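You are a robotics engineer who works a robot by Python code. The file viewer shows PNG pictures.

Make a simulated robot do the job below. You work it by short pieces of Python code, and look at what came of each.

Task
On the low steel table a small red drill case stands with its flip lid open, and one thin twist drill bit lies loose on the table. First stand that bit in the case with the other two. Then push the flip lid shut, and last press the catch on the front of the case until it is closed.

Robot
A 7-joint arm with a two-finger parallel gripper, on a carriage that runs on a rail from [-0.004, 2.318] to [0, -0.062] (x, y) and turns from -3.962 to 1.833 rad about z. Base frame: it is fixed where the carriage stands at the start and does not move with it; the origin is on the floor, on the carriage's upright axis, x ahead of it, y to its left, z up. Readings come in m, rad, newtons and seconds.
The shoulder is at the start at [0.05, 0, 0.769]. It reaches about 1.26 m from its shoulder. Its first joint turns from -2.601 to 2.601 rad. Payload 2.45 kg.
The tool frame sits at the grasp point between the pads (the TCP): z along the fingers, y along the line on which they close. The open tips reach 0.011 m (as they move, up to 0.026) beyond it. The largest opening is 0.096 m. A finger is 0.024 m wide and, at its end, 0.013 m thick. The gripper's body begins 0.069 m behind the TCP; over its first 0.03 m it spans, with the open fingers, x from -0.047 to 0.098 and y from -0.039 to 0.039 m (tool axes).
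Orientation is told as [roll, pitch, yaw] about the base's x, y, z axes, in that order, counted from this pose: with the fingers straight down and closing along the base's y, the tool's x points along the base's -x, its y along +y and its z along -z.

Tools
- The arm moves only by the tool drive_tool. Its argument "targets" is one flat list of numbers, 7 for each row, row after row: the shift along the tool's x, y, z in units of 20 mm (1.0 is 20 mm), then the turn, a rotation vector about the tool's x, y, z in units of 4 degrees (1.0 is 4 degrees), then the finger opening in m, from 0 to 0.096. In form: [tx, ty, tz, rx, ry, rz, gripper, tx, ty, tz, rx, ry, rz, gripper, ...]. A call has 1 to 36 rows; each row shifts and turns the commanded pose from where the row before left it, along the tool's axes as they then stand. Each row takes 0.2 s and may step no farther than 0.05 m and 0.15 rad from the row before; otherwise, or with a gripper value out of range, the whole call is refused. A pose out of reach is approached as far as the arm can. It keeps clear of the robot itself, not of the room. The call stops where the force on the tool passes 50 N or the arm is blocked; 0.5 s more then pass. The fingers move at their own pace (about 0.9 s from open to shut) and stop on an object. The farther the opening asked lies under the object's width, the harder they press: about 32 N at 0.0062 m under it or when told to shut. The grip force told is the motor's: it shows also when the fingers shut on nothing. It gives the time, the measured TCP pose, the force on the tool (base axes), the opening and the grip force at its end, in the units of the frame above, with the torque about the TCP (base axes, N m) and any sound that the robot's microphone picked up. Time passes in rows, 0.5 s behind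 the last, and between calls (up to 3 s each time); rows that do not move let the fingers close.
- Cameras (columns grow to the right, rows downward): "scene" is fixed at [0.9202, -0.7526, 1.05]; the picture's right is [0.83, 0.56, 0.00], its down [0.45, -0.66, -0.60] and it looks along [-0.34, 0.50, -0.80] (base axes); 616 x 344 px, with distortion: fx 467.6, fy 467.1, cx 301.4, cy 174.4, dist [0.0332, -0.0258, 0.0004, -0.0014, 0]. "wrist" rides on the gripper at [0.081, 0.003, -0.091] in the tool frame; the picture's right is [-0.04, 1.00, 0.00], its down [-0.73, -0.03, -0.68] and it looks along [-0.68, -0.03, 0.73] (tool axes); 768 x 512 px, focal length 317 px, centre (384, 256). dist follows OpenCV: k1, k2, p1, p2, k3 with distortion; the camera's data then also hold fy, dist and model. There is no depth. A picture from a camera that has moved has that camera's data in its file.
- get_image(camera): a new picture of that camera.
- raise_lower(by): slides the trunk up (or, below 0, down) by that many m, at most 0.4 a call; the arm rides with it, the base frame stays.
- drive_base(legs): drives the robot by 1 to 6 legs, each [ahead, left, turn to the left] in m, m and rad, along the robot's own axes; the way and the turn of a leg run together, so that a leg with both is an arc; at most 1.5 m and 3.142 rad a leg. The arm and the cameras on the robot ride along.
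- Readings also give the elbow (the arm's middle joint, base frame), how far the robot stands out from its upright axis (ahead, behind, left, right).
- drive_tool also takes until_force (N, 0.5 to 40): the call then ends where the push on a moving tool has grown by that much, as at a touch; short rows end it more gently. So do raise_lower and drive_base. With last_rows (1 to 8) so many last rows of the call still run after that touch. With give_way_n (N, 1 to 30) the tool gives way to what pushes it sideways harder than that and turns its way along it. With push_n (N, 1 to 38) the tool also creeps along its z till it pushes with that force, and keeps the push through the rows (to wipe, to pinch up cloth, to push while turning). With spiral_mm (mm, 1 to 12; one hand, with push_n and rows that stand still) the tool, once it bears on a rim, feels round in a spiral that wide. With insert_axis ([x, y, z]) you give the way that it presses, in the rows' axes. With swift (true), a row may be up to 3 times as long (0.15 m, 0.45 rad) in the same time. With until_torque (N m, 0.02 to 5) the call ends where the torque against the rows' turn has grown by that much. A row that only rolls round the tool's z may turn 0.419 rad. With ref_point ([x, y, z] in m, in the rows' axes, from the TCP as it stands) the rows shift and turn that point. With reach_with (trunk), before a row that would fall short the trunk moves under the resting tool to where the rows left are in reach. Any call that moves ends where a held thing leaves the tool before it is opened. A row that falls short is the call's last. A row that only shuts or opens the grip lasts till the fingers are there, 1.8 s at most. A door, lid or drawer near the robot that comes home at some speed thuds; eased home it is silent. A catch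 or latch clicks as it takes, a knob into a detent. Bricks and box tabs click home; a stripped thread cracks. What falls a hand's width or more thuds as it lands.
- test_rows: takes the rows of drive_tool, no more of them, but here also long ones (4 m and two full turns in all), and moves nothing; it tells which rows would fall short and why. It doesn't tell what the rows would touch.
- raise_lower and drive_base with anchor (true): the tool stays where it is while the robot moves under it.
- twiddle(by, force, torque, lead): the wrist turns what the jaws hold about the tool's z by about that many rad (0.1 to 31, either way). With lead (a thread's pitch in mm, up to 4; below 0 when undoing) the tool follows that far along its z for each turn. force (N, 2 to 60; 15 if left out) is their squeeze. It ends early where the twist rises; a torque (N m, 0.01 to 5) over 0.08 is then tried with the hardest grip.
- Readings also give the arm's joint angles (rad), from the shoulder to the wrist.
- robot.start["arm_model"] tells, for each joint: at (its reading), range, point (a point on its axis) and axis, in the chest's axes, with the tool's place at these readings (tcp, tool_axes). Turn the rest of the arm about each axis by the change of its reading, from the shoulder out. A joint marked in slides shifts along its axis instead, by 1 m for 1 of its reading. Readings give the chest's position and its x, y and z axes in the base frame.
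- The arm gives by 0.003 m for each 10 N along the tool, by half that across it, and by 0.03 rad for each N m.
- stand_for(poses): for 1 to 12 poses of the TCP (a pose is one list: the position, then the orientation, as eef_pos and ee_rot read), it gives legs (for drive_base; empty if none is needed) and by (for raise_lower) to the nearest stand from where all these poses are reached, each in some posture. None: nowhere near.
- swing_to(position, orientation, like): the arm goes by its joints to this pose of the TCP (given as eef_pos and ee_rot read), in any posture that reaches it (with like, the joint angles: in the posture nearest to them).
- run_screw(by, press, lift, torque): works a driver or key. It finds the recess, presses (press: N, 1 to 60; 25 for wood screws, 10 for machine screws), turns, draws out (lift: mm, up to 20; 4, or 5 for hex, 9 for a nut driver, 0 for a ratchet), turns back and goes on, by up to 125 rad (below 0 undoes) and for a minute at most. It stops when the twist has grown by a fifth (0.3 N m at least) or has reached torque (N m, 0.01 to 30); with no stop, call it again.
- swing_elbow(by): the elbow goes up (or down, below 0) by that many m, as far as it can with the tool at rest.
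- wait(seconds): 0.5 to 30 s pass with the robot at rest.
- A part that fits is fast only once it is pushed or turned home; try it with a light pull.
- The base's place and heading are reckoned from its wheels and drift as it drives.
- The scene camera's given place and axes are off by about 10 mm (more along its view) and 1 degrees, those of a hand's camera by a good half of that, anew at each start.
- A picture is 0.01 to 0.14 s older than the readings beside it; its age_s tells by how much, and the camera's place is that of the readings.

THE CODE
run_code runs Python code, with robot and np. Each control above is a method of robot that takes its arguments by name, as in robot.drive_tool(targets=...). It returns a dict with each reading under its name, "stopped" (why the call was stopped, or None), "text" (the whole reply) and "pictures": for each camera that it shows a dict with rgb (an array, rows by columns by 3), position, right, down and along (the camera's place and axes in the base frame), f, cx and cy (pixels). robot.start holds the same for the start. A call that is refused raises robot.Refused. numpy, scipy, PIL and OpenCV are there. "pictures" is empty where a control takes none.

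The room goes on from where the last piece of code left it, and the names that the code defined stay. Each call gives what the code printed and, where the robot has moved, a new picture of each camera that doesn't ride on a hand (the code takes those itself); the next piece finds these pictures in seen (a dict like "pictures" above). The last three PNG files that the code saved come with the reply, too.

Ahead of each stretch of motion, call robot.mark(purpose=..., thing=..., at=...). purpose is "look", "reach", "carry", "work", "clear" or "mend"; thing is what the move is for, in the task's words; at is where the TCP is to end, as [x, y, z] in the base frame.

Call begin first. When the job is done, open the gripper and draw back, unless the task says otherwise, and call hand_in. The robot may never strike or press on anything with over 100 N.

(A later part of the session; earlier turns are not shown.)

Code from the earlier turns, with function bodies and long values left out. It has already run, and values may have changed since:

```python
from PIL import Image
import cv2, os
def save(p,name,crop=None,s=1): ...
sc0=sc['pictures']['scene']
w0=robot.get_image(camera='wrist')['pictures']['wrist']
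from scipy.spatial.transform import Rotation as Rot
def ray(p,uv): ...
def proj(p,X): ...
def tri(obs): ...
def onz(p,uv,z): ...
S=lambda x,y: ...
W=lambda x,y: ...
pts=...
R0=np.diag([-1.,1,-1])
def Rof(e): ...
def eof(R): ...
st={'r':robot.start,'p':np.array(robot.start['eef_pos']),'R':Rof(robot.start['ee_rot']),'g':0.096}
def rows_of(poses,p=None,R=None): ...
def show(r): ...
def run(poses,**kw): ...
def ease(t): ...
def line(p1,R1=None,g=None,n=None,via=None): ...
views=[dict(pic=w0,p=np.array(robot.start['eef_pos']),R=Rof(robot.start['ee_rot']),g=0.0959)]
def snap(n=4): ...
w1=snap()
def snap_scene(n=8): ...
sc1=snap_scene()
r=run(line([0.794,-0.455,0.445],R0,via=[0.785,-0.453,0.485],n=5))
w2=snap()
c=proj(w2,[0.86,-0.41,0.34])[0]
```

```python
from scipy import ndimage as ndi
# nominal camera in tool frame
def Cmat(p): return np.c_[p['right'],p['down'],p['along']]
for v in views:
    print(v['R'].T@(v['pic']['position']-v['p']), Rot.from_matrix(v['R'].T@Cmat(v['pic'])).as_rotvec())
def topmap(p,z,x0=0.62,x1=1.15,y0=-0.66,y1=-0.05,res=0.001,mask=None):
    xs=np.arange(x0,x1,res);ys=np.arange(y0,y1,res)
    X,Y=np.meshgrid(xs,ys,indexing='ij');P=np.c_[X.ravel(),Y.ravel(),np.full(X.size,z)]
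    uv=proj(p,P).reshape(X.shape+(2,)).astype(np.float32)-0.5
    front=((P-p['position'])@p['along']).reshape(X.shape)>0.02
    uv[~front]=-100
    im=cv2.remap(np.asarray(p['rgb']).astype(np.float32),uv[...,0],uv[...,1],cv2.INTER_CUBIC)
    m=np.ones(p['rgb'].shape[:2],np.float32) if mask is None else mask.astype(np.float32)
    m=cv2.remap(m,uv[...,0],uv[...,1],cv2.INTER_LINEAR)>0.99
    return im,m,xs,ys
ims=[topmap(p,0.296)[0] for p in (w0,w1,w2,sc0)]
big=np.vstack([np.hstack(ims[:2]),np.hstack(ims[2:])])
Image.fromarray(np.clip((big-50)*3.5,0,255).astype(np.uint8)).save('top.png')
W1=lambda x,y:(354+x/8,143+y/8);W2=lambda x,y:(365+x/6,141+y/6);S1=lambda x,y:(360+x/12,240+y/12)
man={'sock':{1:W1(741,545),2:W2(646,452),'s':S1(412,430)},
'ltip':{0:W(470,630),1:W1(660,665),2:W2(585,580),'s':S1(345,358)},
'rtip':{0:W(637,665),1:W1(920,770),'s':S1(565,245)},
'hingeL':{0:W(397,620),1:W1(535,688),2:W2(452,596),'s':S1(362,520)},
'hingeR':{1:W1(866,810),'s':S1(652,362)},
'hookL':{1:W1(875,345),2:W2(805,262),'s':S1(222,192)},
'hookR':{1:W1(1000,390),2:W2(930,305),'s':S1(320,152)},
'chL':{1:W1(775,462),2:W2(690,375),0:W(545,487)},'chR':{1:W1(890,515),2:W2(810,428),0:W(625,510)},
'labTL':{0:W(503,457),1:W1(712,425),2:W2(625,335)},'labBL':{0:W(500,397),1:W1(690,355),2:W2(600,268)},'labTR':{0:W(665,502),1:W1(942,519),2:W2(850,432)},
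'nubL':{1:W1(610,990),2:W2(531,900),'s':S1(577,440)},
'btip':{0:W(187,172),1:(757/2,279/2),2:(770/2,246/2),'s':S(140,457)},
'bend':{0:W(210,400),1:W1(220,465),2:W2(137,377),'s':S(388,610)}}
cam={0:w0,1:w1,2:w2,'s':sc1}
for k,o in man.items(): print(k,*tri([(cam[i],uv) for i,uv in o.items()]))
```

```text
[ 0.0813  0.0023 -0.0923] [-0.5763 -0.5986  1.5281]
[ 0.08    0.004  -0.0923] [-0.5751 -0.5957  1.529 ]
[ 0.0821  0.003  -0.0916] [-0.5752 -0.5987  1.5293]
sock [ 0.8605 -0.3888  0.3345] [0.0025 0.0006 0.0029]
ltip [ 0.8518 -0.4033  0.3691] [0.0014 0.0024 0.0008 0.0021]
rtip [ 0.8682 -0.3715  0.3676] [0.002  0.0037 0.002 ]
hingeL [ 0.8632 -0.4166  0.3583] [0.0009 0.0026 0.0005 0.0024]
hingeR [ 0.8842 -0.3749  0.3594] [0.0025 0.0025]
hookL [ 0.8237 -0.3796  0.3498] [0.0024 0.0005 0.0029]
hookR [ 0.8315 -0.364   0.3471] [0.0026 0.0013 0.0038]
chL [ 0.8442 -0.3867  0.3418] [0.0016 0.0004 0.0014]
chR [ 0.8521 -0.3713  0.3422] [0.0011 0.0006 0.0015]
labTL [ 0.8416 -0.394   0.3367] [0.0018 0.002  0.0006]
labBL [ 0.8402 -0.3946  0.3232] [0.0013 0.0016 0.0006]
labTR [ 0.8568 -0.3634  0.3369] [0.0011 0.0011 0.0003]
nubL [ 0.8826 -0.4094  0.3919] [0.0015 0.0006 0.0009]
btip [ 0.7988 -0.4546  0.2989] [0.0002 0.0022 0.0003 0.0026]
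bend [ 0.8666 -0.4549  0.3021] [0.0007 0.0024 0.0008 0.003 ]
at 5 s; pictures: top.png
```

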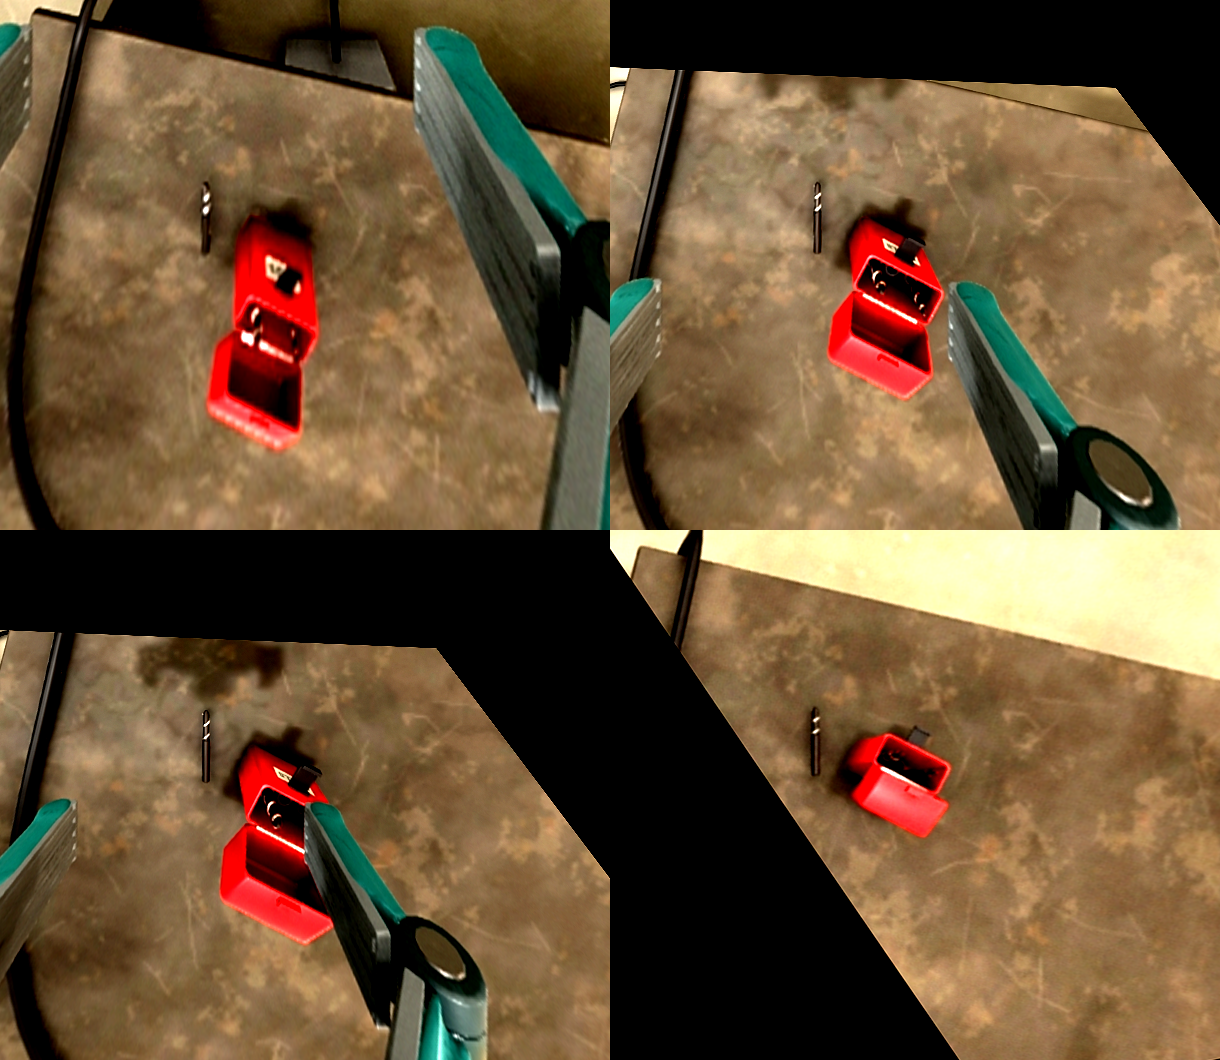

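```python
import scipy.sparse as sp
def feat(im,m):
    g=np.log(np.clip(im[...,0]*0.6+im[...,1]*0.4,5,None))
    r,gr,b=[ndi.gaussian_filter(im[...,i],1) for i in range(3)]
    ok=m&(r>60)&(r<150)&(r/np.maximum(gr,1)<1.3)&(r/np.maximum(gr,1)>1.035)
    f=ndi.gaussian_filter(g,1.2)-ndi.gaussian_filter(g,6)
    return f.astype(np.float32),ndi.binary_erosion(ndi.binary_closing(ok,iterations=1),iterations=8)
def patch_obs(cams,ref,z,h=14,sr=9,step=20,thr=0.75):
    F={}
    for k,p in cams.items():
        im,m,xs,ys=topmap(p,z)
        X,Y=np.meshgrid(xs,ys,indexing='ij'); m&=(X>0.645+(Y+0.63)*0.235)&(Y>-0.57-(X-0.65)*0.2)
        F[k]=feat(im,m)
    out={}
    for i in range(h+sr,len(xs)-h-sr,step):
        for j in range(h+sr,len(ys)-h-sr,step):
            rs=[k for k in ref if F[k][1][i-h:i+h+1,j-h:j+h+1].all()]
            if not rs: continue
            rk=rs[0];T=F[rk][0][i-h:i+h+1,j-h:j+h+1]
            if T.std()>0.045: continue
            o={rk:tuple(proj(cams[rk],[xs[i],ys[j],z])[0])}
            for k in cams:
                if k==rk or not F[k][1][i-h:i+h+1,j-h:j+h+1].all(): continue
                c=cv2.matchTemplate(F[k][0][i-h-sr:i+h+sr+1,j-h-sr:j+h+sr+1],T,cv2.TM_CCOEFF_NORMED)
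                a,b=np.unravel_index(c.argmax(),c.shape)
                if c[a,b]<thr or a in(0,2*sr) or b in (0,2*sr): continue
                gr=np.array([(c[a+1,b]-c[a-1,b])/2,(c[a,b+1]-c[a,b-1])/2]);hxy=(c[a+1,b+1]+c[a-1,b-1]-c[a+1,b-1]-c[a-1,b+1])/4
                H=np.array([[c[a+1,b]+c[a-1,b]-2*c[a,b],hxy],[hxy,c[a,b+1]+c[a,b-1]-2*c[a,b]]])
                d=-np.linalg.solve(H,gr)
                if np.abs(d).max()>1: continue
                o[k]=tuple(proj(cams[k],[xs[i]+(a+d[0]-sr)*.001,ys[j]+(b+d[1]-sr)*.001,z])[0])
            if len(o)>1: out[(xs[i],ys[j])]=o
    return out
t_nom=np.array([0.0811,0.003,-0.0914]);C_nom=Rot.from_rotvec([-0.5755,-0.5977,1.5288]).as_matrix()
def mk(p,pos,C):
    q=dict(p);q['position']=pos;q['right'],q['down'],q['along']=C.T;return q
def bundle(ids,pat,man,z_prior=None,tool_obs=None):
    n=len(ids);pk=list(pat);mkeys=[k for k in man if sum(i in ids or i=='s' for i in man[k])>1]
    c0={i:views[i]['pic'] for i in ids};c0['s']=sc0
    M0=np.array([tri([(c0[i],uv) for i,uv in man[k].items() if i in c0])[0] for k in mkeys])
    P0=np.array(pk)
    Cs=Rot.from_matrix(Cmat(sc0)).as_matrix()
    ob={}
    for c in c0:
        a=[(j,pat[k][c]) for j,k in enumerate(pk) if c in pat[k]];b=[(j,man[k][c]) for j,k in enumerate(mkeys) if c in man[k]]
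        ob[c]=(np.array([x[0] for x in a],int),np.array([x[1] for x in a]).reshape(-1,2),np.array([x[0] for x in b],int),np.array([x[1] for x in b]).reshape(-1,2))
    ng=13+6*n
    def unpack(x):
        x=x*1e-3
        t=t_nom+x[:3];C=C_nom@Rot.from_rotvec(x[3:6]).as_matrix()
        cs={'s':mk(sc0,sc0['position']+x[6:9],Cs@Rot.from_rotvec(x[9:12]).as_matrix())};z=0.296+x[12];tp={}
        for a,i in enumerate(ids):
            d=x[13+6*a:19+6*a];v=views[i]
            Rc=Rot.from_matrix(Cmat(v['pic'])@C_nom.T).as_matrix();Rm=Rot.from_matrix(np.array([Rc,v['R']])).mean().as_matrix()
            pm=(v['p']+v['pic']['position']-Rc@t_nom)/2
            R=Rm@Rot.from_rotvec(d[3:]).as_matrix();p=pm+d[:3];tp[i]=(p,R)
            cs[i]=mk(v['pic'],p+R@t,R@C)
        M=M0+x[ng:ng+M0.size].reshape(-1,3);P=np.c_[P0+x[ng+M0.size:].reshape(-1,2),np.full(len(P0),z)]
        return t,C,cs,z,M,P,tp
    def res(x):
        t,C,cs,z,M,P,tp=unpack(x)
        r=[x[:3]/3.5,x[3:6]/7,x[6:9]/10,x[9:12]/15,(x[13:ng].reshape(-1,6)/[.4,.4,.4,.8,.8,.8]).ravel(),[0 if z_prior is None else (z-z_prior[0])/z_prior[1]]]
        if tool_obs: r.append(tool_obs(mk(w0,t,C)))
        for c,(ia,ua,ib,ub) in ob.items():
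            if len(ia): e=(proj(cs[c],P[ia])-ua).ravel()/0.25; r.append(e/(1+(e/2)**2)**.25)
            if len(ib): e=(proj(cs[c],M[ib])-ub).ravel()/0.8; r.append(e/(1+(e/2)**2)**.25)
        return np.concatenate(r)
    N=ng+M0.size+P0.size;x=np.zeros(N)
    nr=len(res(x));own=[]
    for c,(ia,ua,ib,ub) in ob.items(): own+=list(np.repeat(ng+M0.size+2*ia,2))+list(np.repeat(ng+3*ib,2))
    own=np.array(own);rows=np.arange(nr-len(own),nr)
    for it in range(12):
        r=res(x);J=np.zeros((nr,N))
        for k in range(ng):
            d=np.zeros(N);d[k]=1e-3;J[:,k]=(res(x+d)-r)/1e-3
        for k in range(3):
            d=np.zeros(N);d[ng+k:ng+M0.size:3]=1e-3
            if k<2: d[ng+M0.size+k::2]=1e-3
            dr=(res(x+d)-r)/1e-3;s=np.ones(len(own),bool) if k<2 else own<ng+M0.size
            J[rows[s],own[s]+k]=dr[rows[s]]
        J=sp.csr_matrix(J);H=(J.T@J).toarray()+1e-6*np.eye(N);x-=(0.5 if it<4 else 1)*np.linalg.solve(H,J.T@r)
    sd=np.sqrt(np.diag(np.linalg.inv(H)))
    t,C,cs,z,M,P,tp=unpack(x)
    print('rms',np.sqrt(np.mean(res(x)**2)),'n',{c:len(o[0]) for c,o in ob.items()})
    print('handeye',x[:6].round(2),sd[:6].round(2));print('scene',x[6:12].round(1),'z',round(z,4),sd[12].round(2));print(x[13:ng].reshape(-1,6).round(2))
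    return dict(t=t,C=C,cs=cs,z=z,M=dict(zip(mkeys,M)),tp=tp)
cams={0:w0,1:w1,2:w2,'s':sc0}
pat=patch_obs(cams,[1,2,'s'],0.296)
B=bundle([0,1,2],pat,man)
pat=patch_obs(B['cs'],[1,2,'s'],B['z'],sr=4)
B=bundle([0,1,2],pat,man)
for k,X in B['M'].items(): print(k,X,[np.round(proj(B['cs'][i],X)[0]-uv,1) for i,uv in man[k].items()])
```

```text
rms 0.426998311187488 n {0: 230, 1: 269, 2: 250, 's': 85}
handeye [-0.03  5.61  0.15 -4.11 -2.55 -7.96] [3.31 3.28 3.31 0.85 1.22 1.37]
scene [  2.5 -11.2   1.6  16.5  10.5  -6.8] z 0.2979 3.35
[[ 0.24  0.02  0.31  0.08 -0.12  0.17]
 [-0.77 -0.1   0.03  0.27 -0.2   0.4 ]
 [ 0.59  0.15 -0.32 -0.21  0.28 -0.58]]
rms 0.39960118779709014 n {0: 238, 1: 295, 2: 243, 's': 186}
handeye [ 0.05  5.37  0.23 -4.39 -2.6  -7.41] [3.3  3.28 3.31 0.73 1.18 1.33]
scene [  5.3 -10.7   3.2  16.9   7.4  -5.2] z 0.298 3.35
[[ 0.25  0.02  0.32  0.13  0.02 -0.01]
 [-0.8  -0.1   0.04  0.22 -0.26  0.5 ]
 [ 0.59  0.15 -0.33 -0.21  0.19 -0.51]]
sock [ 0.8626 -0.3831  0.3332] [array([ 0. , -0.2]), array([0. , 0.2]), array([-0.,  0.])]
ltip [ 0.8538 -0.3983  0.3692] [array([-0.1,  0.3]), array([-0.1, -0.1]), array([ 0.3, -0.1]), array([-0. ,  0.3])]
rtip [ 0.8706 -0.366   0.3685] [array([0.2, 1.2]), array([ 0. , -0.5]), array([0. , 0.3])]
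hingeL [ 0.8653 -0.4113  0.3581] [array([ 0.3, -0.2]), array([-0.2, -0.1]), array([-0. ,  0.1]), array([ 0.1, -0.2])]
hingeR [ 0.887  -0.3683  0.3574] [array([0., 0.]), array([-0.,  0.])]
hookL [ 0.8255 -0.374   0.3486] [array([-0.3,  0.3]), array([ 0.2, -0.2]), array([-0. ,  0.1])]
hookR [ 0.8333 -0.3578  0.3458] [array([0.2, 0. ]), array([-0.3, -0.1]), array([ 0.2, -0.4])]
chL [ 0.8435 -0.3827  0.3439] [array([-0.4, -0. ]), array([0.2, 0. ]), array([ 0.2, -0.1])]
chR [ 0.8507 -0.3677  0.3451] [array([ 0.4, -0. ]), array([-0.3, -0.1]), array([0.1, 0.3])]
labTL [ 0.8409 -0.3899  0.3389] [array([0.5, 0. ]), array([-0.5, -0.3]), array([0.2, 0.2])]
labBL [ 0.8394 -0.3908  0.3257] [array([ 0.1, -0. ]), array([-0.2, -0.1]), array([0.1, 0.1])]
labTR [ 0.8558 -0.3598  0.339 ] [array([-0.1, -0. ]), array([0.1, 0.1]), array([-0. , -0.1])]
nubL [ 0.8855 -0.404   0.39  ] [array([ 0. , -0.1]), array([0.3, 0.2]), array([-0.6,  0.8])]
btip [ 0.8    -0.4501  0.3006] [array([-0.1, -0.2]), array([0. , 0.1]), array([-0.,  0.]), array([ 0. , -0.2])]
bend [ 0.8685 -0.4501  0.303 ] [array([-0.1, -0. ]), array([0. , 0.1]), array([-0.2, -0.2]), array([ 0.3, -0.2])]
at 5 s; pictures: none, as the robot has not moved
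```

```python
def savg(p,name,crop,s,gam=0.7):
    q=dict(p);q['rgb']=(255*(np.asarray(p['rgb'])/255.)**gam).astype(np.uint8);save(q,name,crop,s)
savg(w1,'a.png',(130,210,280,365),7);savg(w1,'b.png',(470,210,620,365),7)
```

```text
at 5 s; pictures: a.png, b.png
```

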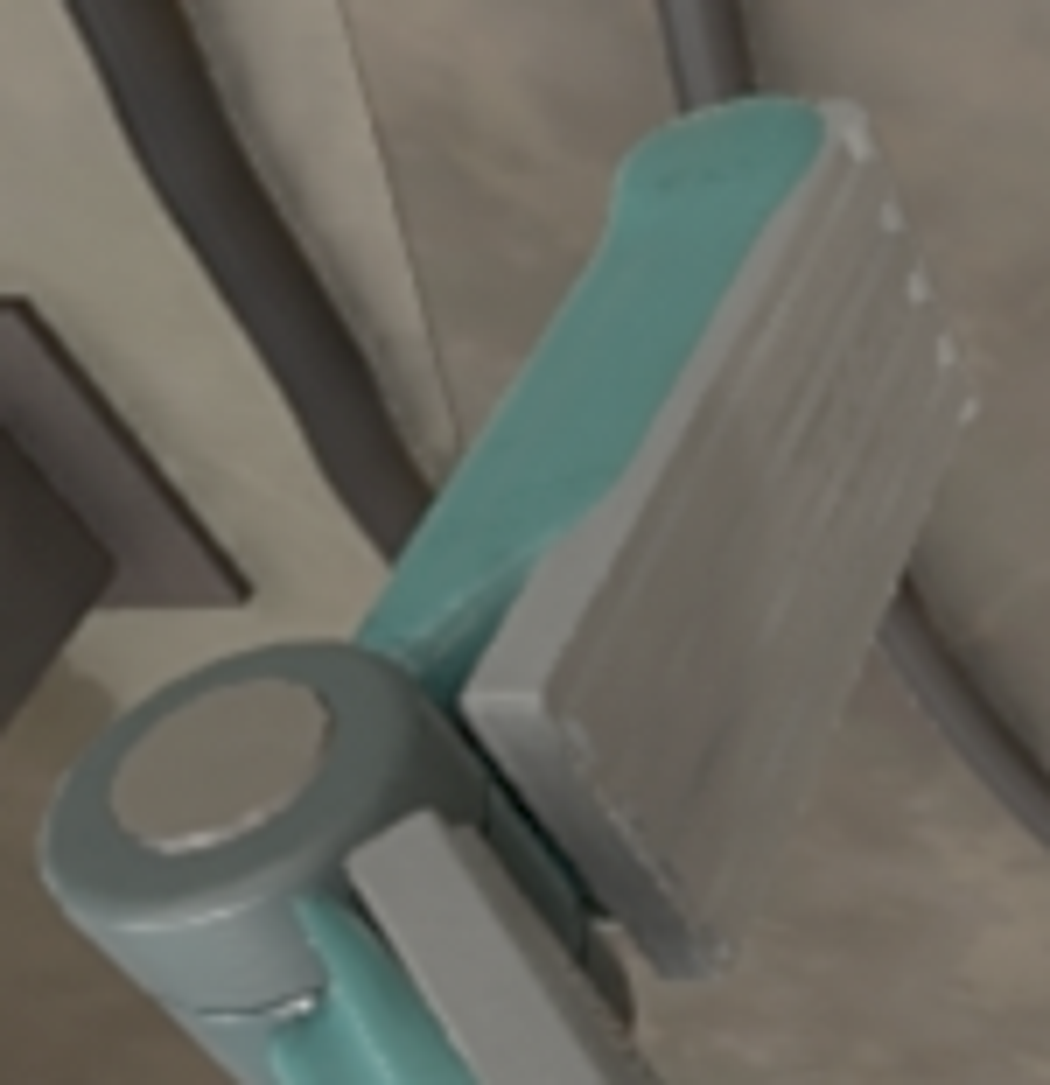

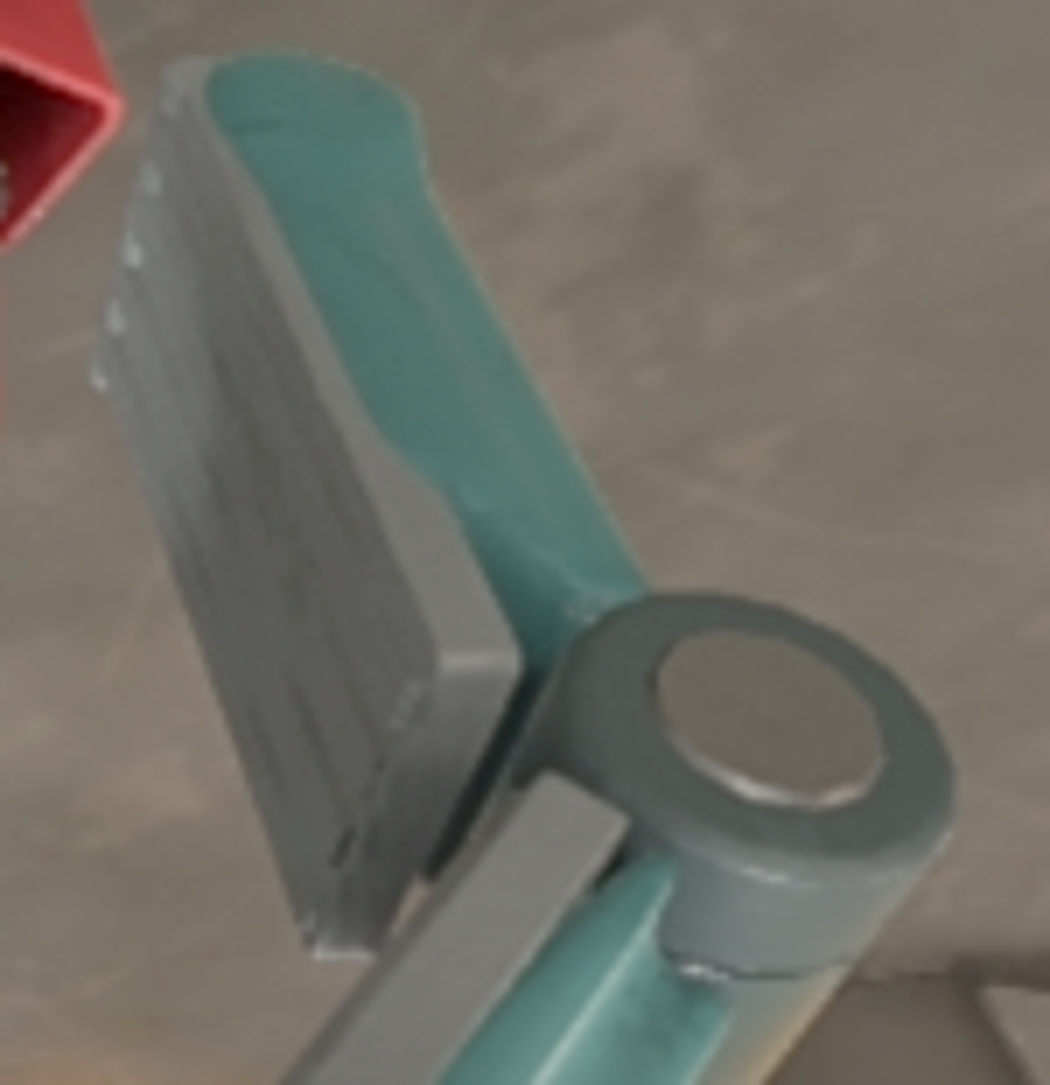

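```python
A_=lambda x,y:(130+x/7,210+y/7);B_=lambda x,y:(470+x/7,210+y/7)
prs=[(A_(860,147),B_(172,107)),(A_(891,218),B_(152,181)),(A_(919,288),B_(133,253)),(A_(945,352),B_(115,320)),(A_(968,410),B_(98,380)),(A_(545,698),B_(438,660)),(A_(722,970),B_(312,952))]
ct=mk(w0,t_nom,B['C'])
def ony(p,uv,y):
    o,d=ray(p,uv);return o+d*(y-o[1])/d[1]
for a,b in prs:
    o,da=ray(ct,a);_,db=ray(ct,b)
    s=np.linalg.lstsq(np.c_[-da,db],np.array([0,0.096,0]),rcond=None)[0]
    print(o+da*s[0],o+db*s[1])
```

```text
[ 0.0038 -0.053   0.008 ] [0.0037 0.043  0.0079]
[-0.0017 -0.053   0.0082] [-0.0018  0.043   0.0081]
[-0.0073 -0.0531  0.0082] [-0.0074  0.0429  0.0082]
[-0.0128 -0.0531  0.0083] [-0.0129  0.0429  0.0082]
[-0.018  -0.0532  0.0084] [-0.0181  0.0428  0.0083]
[ 0.0066 -0.0529 -0.0333] [ 0.0065  0.0431 -0.0334]
[-0.0149 -0.053  -0.0335] [-0.0151  0.043  -0.0339]
at 5 s; pictures: none, as the robot has not moved
```

```python
robot.mark(purpose='reach',thing='loose drill bit',at=[0.7965,-0.4505,0.323])
r=run(line([0.7965,-0.4505,0.338],R0,g=0.024,n=7))
w3=snap()
save(w3,'w_full.png',None,2)
savg(w3,'w.png',(280,170,480,370),5)
save(snap_scene(),'sc.png',(310,220,450,330),8)
```

```text
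{'stopped': None, 'clock': 7.0, 'eef_pos': [0.7975, -0.45, 0.3388], 'ee_rot': [-0.001, 0.002, -0.001], 'ft_force': [0.6, 0.4, -0.9], 'torque': [0.0, 0.0, 0.04], 'opening': 0.0237, 'gripper_force': 0.1, 'joint angles': [0.543, 1.33, 0.22, 0.22, 0.0, -1.332, -0.543], 'chest position': [0.001, -0.001, 0.7689]}
{"joints allow a turn about the tool's z of": [3.491, -2.443]}
at 7 s; pictures: scene, w_full.png, w.png, sc.png
```

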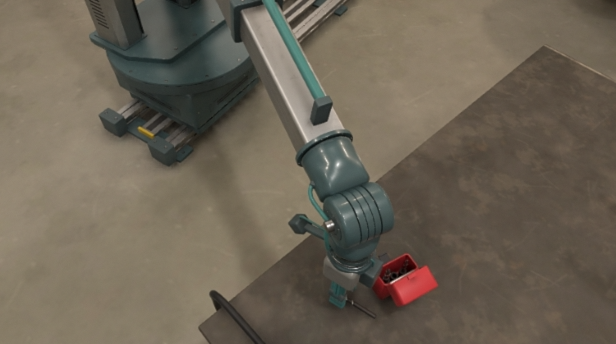

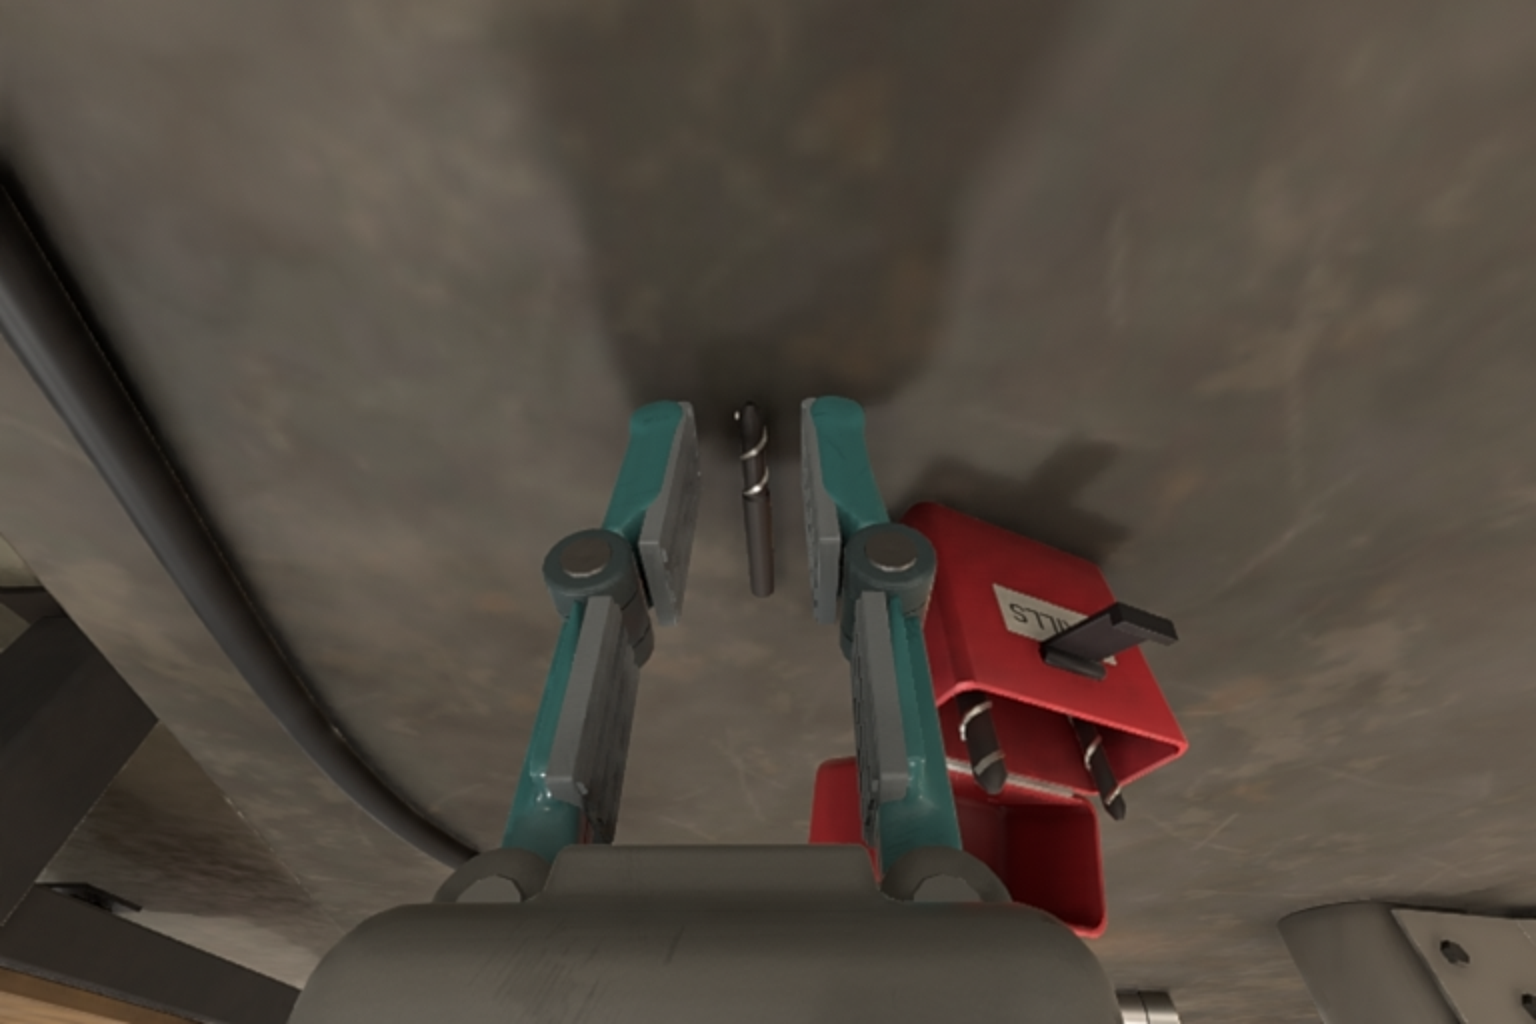

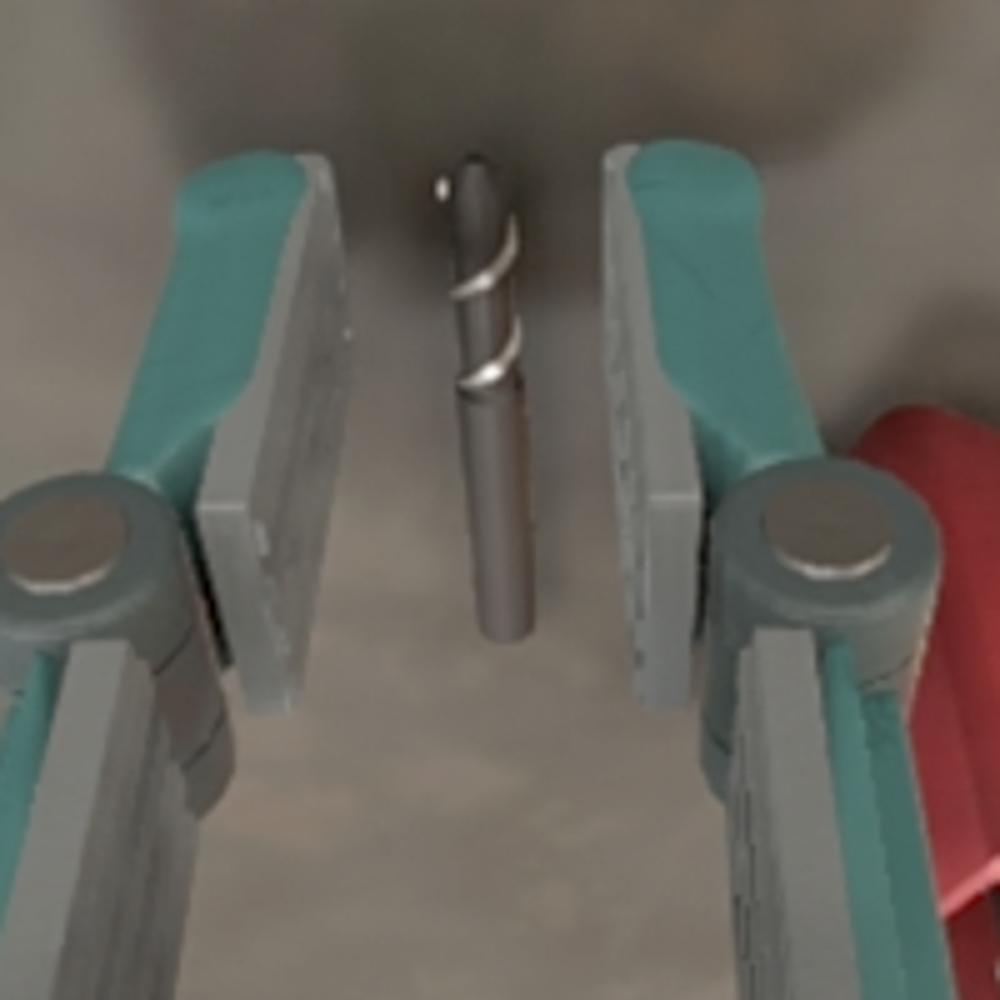

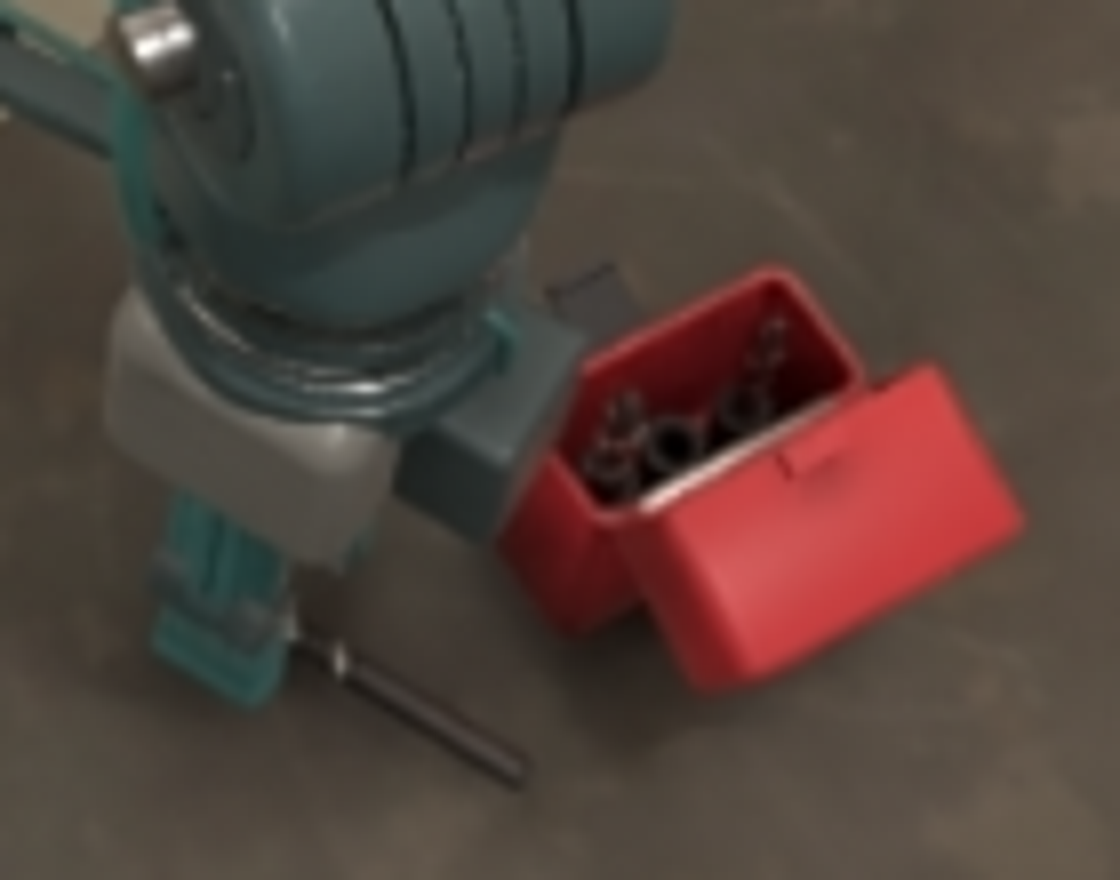

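```python
sc3=snap_scene()
W3=lambda x,y:(280+x/5,170+y/5)
man['btip'][3]=W3(475,153);man['bend'][3]=W3(508,642)
man['labBL'][3]=(992/2,585/2);man['labTL'][3]=(1008/2,630/2);man['labTR'][3]=(1116/2,665/2)
man['hookL'][3]=(1115/2,622/2);man['hookR'][3]=(1178/2,641/2)
def tool_obs(c):
    r=[]
    for k,(a,b) in enumerate(prs):
        Pa,Pb=ony(c,a,-0.048),ony(c,b,0.048);r+=[(Pa[0]-Pb[0])/0.0004,(Pa[2]-Pb[2])/0.0004]
        if k==2: r+=[((Pa[0]+Pb[0])/2+0.001)/0.001,((Pa[2]+Pb[2])/2-0.0103)/0.001]
    return np.array(r)
def camof(B,i):
    v=views[i];return mk(v['pic'],v['p']+v['R']@B['t'],v['R']@B['C'])
cs=dict(B['cs']);cs[3]=camof(B,3)
pat=patch_obs(cs,[2,1,'s'],B['z'],sr=5)
B=bundle([0,1,2,3],pat,man,tool_obs=tool_obs)
for k,X in B['M'].items(): print(k,X,[np.round(proj(B['cs'][i],X)[0]-uv,1) for i,uv in man[k].items()])
ct=mk(w0,B['t'],B['C'])
print('pad',ony(ct,W3(246,507),-.012),ony(ct,W3(650,497),.012),ony(ct,W3(328,160),-.012),ony(ct,W3(604,152),.012))
print('dia',onz(B['cs'][3],W3(460,420),B['z']+.0035),onz(B['cs'][3],W3(527,420),B['z']+.0035))
# box on hand: bottom far edge, symmetric about tool y=0
S3=lambda x,y:(310+x/8,220+y/8)
o,da=ray(B['cs']['s'],S3(510,470));_,db=ray(B['cs']['s'],S3(590,338))
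p3=B['tp'][3][0]
for hw in (0.015,0.02,0.025):
    print(hw,[ony(B['cs']['s'],uv,p3[1]+s*hw)-p3 for uv,s in ((S3(510,470),-1),(S3(590,338),1),(S3(487,545),-1))])
savg(w3,'w.png',(430,240,610,480),5)
```

```text
rms 0.4575508886731396 n {0: 227, 1: 286, 2: 258, 3: 119, 's': 180}
handeye [ 5.83  4.91  1.91 -4.17 -1.59 -8.13] [0.96 0.14 0.96 0.61 0.93 0.92]
scene [ -0.6 -11.5   0.6  17.9   7.5  -6.1] z 0.2965 1.03
[[ 0.31 -0.23  0.37  0.31 -0.06  0.27]
 [-0.8  -0.17  0.13  0.11 -0.01  0.4 ]
 [ 0.55  0.2  -0.24 -0.21  0.34 -0.49]
 [ 0.04  0.32 -0.21  0.53 -0.35  0.17]]
sock [ 0.8565 -0.3833  0.3317] [array([ 0. , -0.2]), array([0. , 0.2]), array([-0.,  0.])]
ltip [ 0.8478 -0.3985  0.3677] [array([-0.2,  0.3]), array([-0.1, -0.1]), array([ 0.2, -0.1]), array([0. , 0.3])]
rtip [ 0.8645 -0.3662  0.367 ] [array([0.2, 1.3]), array([ 0. , -0.5]), array([0.1, 0.3])]
hingeL [ 0.8592 -0.4115  0.3567] [array([ 0.2, -0.1]), array([-0.2, -0.1]), array([-0.1,  0.1]), array([ 0.1, -0.2])]
hingeR [ 0.8809 -0.3686  0.3559] [array([-0., -0.]), array([ 0., -0.])]
hookL [ 0.8196 -0.3741  0.3467] [array([-0.2,  0.2]), array([ 0.3, -0.3]), array([0.1, 0.2]), array([-0.1,  0.1])]
hookR [ 0.8258 -0.359   0.3471] [array([0.1, 0.3]), array([0.1, 0.3]), array([-0.5, -1.3]), array([-0.2, -0.2])]
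chL [ 0.8375 -0.383   0.3423] [array([-0.3, -0. ]), array([0.2, 0. ]), array([ 0.2, -0.1])]
chR [ 0.8447 -0.3679  0.3436] [array([ 0.4, -0. ]), array([-0.3, -0.1]), array([0.1, 0.3])]
labTL [ 0.8353 -0.39    0.3367] [array([ 0.5, -0.1]), array([-0.5, -0.3]), array([0.1, 0.2]), array([0., 0.])]
labBL [ 0.8332 -0.3911  0.3245] [array([0.1, 0.1]), array([-0.3, -0.1]), array([0.1, 0.1]), array([ 0.1, -0.1])]
labTR [ 0.85   -0.36    0.3372] [array([-0.1, -0.1]), array([0. , 0.2]), array([-0.1, -0. ]), array([ 0.1, -0. ])]
nubL [ 0.8794 -0.4042  0.3885] [array([ 0. , -0.1]), array([0.3, 0.2]), array([-0.6,  0.7])]
btip [ 0.7941 -0.4503  0.2989] [array([-0.1, -0.3]), array([0.1, 0. ]), array([-0. , -0.1]), array([ 0.1, -0.1]), array([-0. ,  0.1])]
bend [ 0.8621 -0.4501  0.3029] [array([-0. ,  0.4]), array([0.2, 0.4]), array([0. , 0.2]), array([ 0.3, -0.7]), array([-0.4, -0.5])]
pad [ 0.0169 -0.012  -0.0208] [ 0.0316  0.012  -0.0351] [ 0.0114 -0.012   0.0262] [0.0074 0.012  0.0325]
dia [ 0.8278 -0.4538  0.3   ] [ 0.828  -0.4464  0.3   ]
0.015 [array([ 0.0481, -0.015 ,  0.1091]), array([0.0477, 0.015 , 0.1101]), array([ 0.048 , -0.015 ,  0.0783])]
0.02 [array([ 0.0494, -0.02  ,  0.1192]), array([0.0466, 0.02  , 0.101 ]), array([ 0.0492, -0.02  ,  0.0889])]
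0.025 [array([ 0.0506, -0.025 ,  0.1293]), array([0.0455, 0.025 , 0.0918]), array([ 0.0505, -0.025 ,  0.0995])]
at 7 s; pictures: w.png
```

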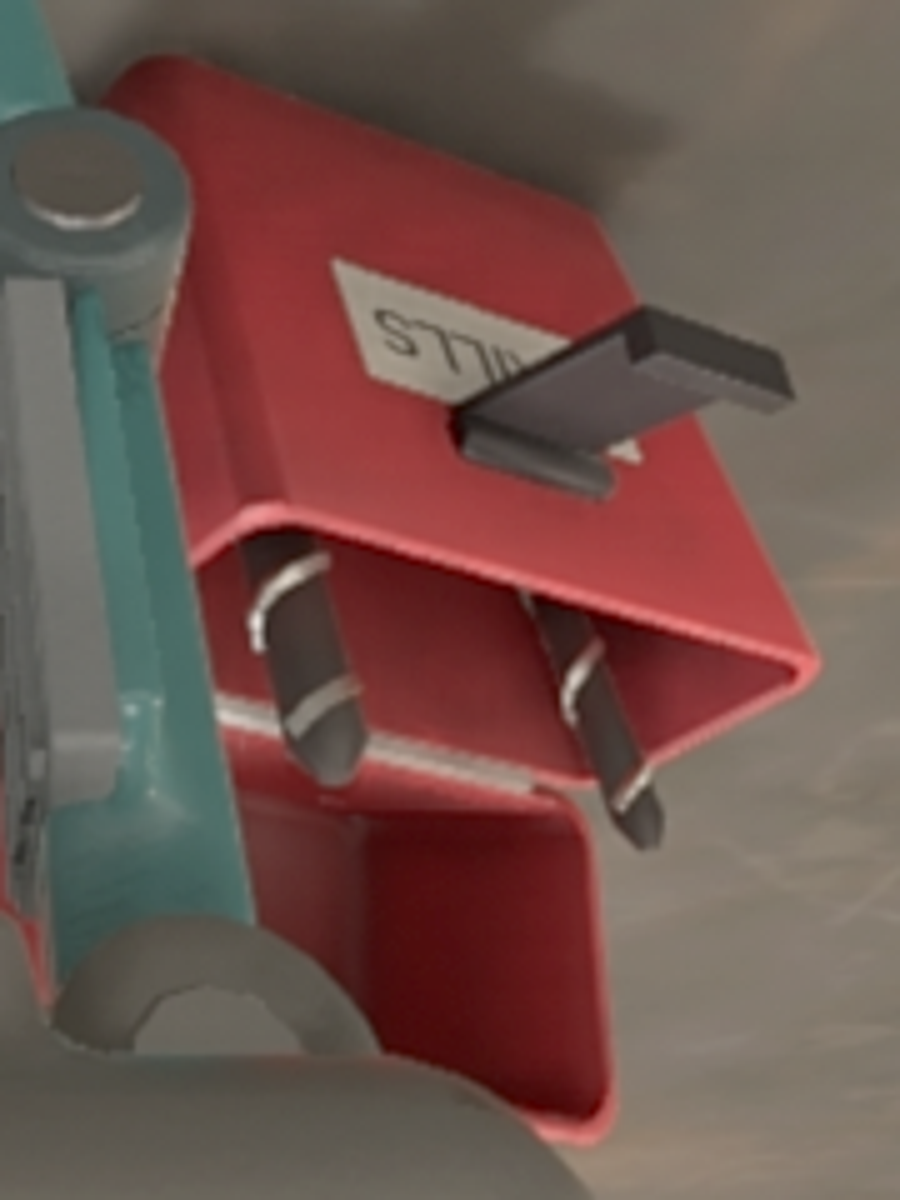

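```python
print(B['tp'][3][0],st['p'])
def run(poses,**kw):
    r=robot.drive_tool(targets=rows_of(poses),**kw)
    st['r']=r
    if r['stopped'] or any(k in kw for k in ('push_n','give_way_n')):
        st['p']=np.array(r['eef_pos']);st['R']=Rof(r['ee_rot'])
    else:
        st['p'],st['R']=poses[-1][0],poses[-1][1]
    st['g']=poses[-1][2]
    show(r);return r
def hold(n,g=None): return [(st['p'],st['R'],st['g'] if g is None else g)]*n
r=run(line([0.7968,-0.4505,0.3228],R0,n=5),until_force=3)
w4=snap();savg(w4,'w.png',(280,170,480,370),5)
```

```text
[ 0.797  -0.4501  0.3388] [ 0.7965 -0.4505  0.338 ]
{'stopped': "stopped in row 5: the force on the tool changed by as much as was asked; the commanded pose now lies on the row's line, as far along as the tool got", 'clock': 8.8, 'eef_pos': [0.7977, -0.4505, 0.3266], 'ee_rot': [-0.001, 0.0, -0.001], 'ft_force': [0.4, 0.1, 0.7], 'torque': [0.0, -0.03, -0.02], 'opening': 0.0237, 'gripper_force': 0.0, 'joint angles': [0.543, 1.318, 0.22, 0.22, 0.0, -1.318, -0.543], 'chest position': [0.001, -0.001, 0.7689]}
{"joints allow a turn about the tool's z of": [3.491, -2.443], 'stopped in row 5': "the force on the tool changed by as much as was asked; the commanded pose now lies on the row's line, as far along as the tool got"}
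at 9 s; pictures: scene, w.png
```

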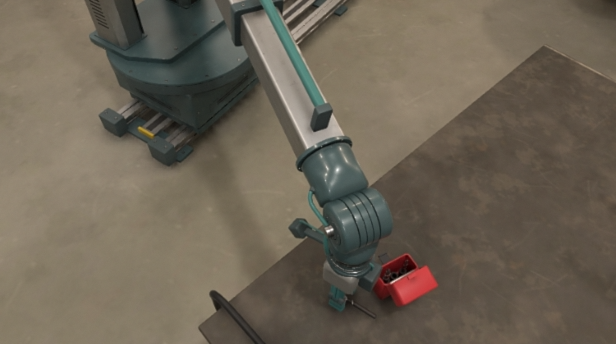

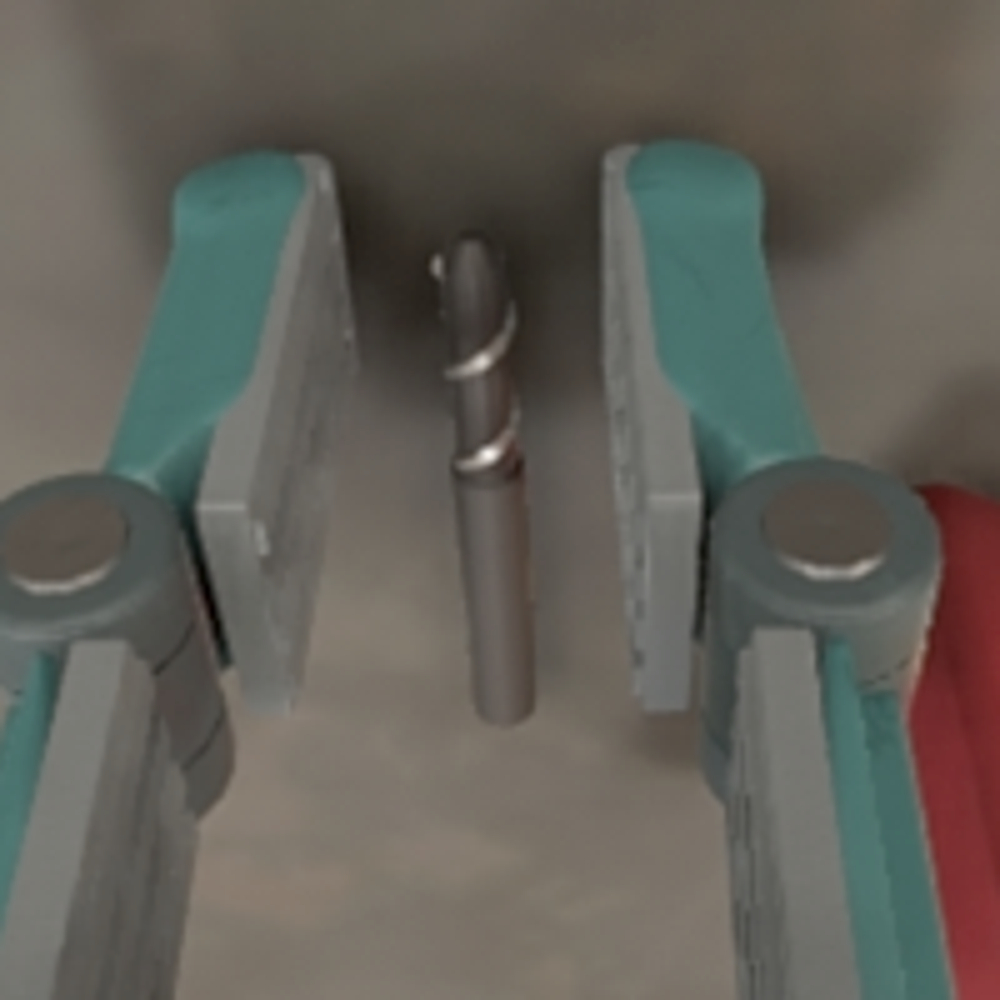

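```python
print(st['r']['text'])
man['btip'][4]=W3(470,232);man['bend'][4]=W3(505,724)
cs=dict(B['cs']);cs[4]=camof(B,4)
pat=patch_obs(cs,[2,1,'s'],B['z'],sr=5)
B=bundle([0,1,2,3,4],pat,man,tool_obs=tool_obs)
print(B['tp'][4][0],B['M']['btip'],B['M']['bend'])
ct=mk(w0,B['t'],B['C'])
def onx(p,uv,x):
    o,d=ray(p,uv);return o+d*(x-o[0])/d[0]
print('open rear',onx(ct,A_(545,698),0.012),onx(ct,B_(438,660),0.012))
print('open tip',onx(ct,A_(845,100),0.0115),onx(ct,B_(185,57),0.0115))
print('rear',onx(ct,W3(246,507),.012),onx(ct,W3(650,497),.012))
print('tip',onx(ct,W3(318,154),.0115),onx(ct,W3(615,146),.0115))
save(snap_scene(),'sc.png',(310,270,390,330),12)
```

```text
clock: 8.8
eef_pos: [0.7977, -0.4505, 0.3266]
ee_rot: [-0.001, 0.0, -0.001]
ft_force: [0.4, 0.1, 0.7]
torque: [0.0, -0.03, -0.02]
opening: 0.0237
gripper_force: 0.0
joint angles: [0.543, 1.318, 0.22, 0.22, 0.0, -1.318, -0.543]
elbow: [0.7167, -0.3982, 0.5679]
joints allow a turn about the tool's z of: [3.491, -2.443]
trunk travel left (down, up): [-0.274, 0.436]
robot x, y, heading: [0.002, -0.0, 0.003]
stands out: [0.848, 0.219, 2.528, 0.501]
chest position: [0.001, -0.001, 0.7689]
chest axes: [[1.0, 0.0, 0.0], [0.0, 1.0, 0.0], [0.0, 0.0, 1.0]]
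stopped in row 5: the force on the tool changed by as much as was asked; the commanded pose now lies on the row's line, as far along as the tool got
rms 0.49461085320300024 n {0: 230, 1: 283, 2: 263, 3: 122, 4: 99, 's': 178}
handeye [ 5.83  4.9   1.91 -4.15 -1.57 -8.48] [0.96 0.13 0.96 0.54 0.88 0.89]
scene [ -0.4 -10.8   0.7  17.4   6.9  -6.1] z 0.2967 1.01
[[ 0.45 -0.18  0.43  0.32 -0.06  0.46]
 [-0.8  -0.19  0.24  0.06 -0.    0.41]
 [ 0.57  0.13 -0.13 -0.44  0.35 -0.63]
 [ 0.09  0.3  -0.06  0.38 -0.39 -0.  ]
 [-0.16  0.13 -0.38  0.56  0.04  0.03]]
[ 0.7972 -0.4502  0.3263] [ 0.794  -0.4504  0.2995] [ 0.8618 -0.4501  0.3034]
open rear [ 0.012  -0.0481 -0.0311] [ 0.012   0.0484 -0.0311]
open tip [ 0.0115 -0.0489  0.0118] [0.0115 0.0488 0.0119]
rear [ 0.012  -0.0134 -0.016 ] [ 0.012   0.0134 -0.0158]
tip [ 0.0115 -0.013   0.0271] [0.0115 0.0128 0.0271]
at 9 s; pictures: sc.png
```

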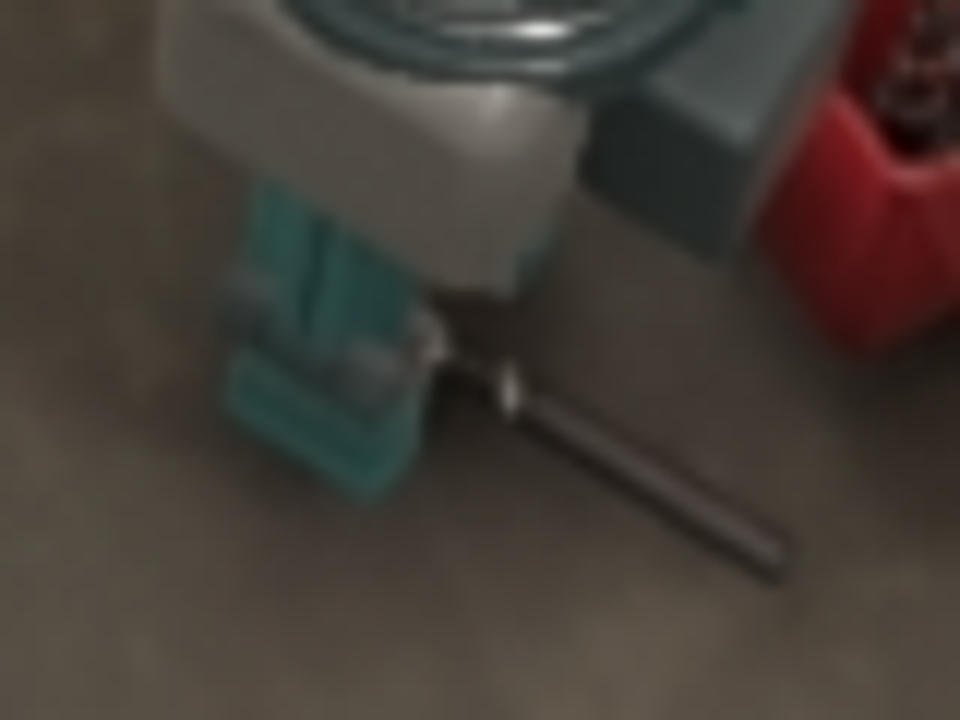

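```python
st['p']=np.array([0.7968,-0.4505,0.3260]);st['R']=R0
q=st['p']+[0,0,-0.0013]
r=run([(q,R0,0.024)]*4)
if r['ft_force'][2]<4:
    r=run(hold(2,0.0))
w5=snap();savg(w5,'w.png',(280,170,480,370),5)
```

```text
{'stopped': None, 'clock': 9.6, 'eef_pos': [0.7977, -0.4506, 0.3265], 'ee_rot': [-0.001, 0.0, -0.001], 'ft_force': [0.1, -0.1, 4.8], 'torque': [0.01, 0.01, -0.03], 'opening': 0.0237, 'gripper_force': 0.0, 'joint angles': [0.543, 1.318, 0.22, 0.22, 0.0, -1.318, -0.543], 'chest position': [0.0008, -0.0009, 0.7689]}
{'mean force': [-0.01, 0.19, 4.0], "joints allow a turn about the tool's z of": [3.491, -2.443]}
at 10 s; pictures: scene, w.png
```

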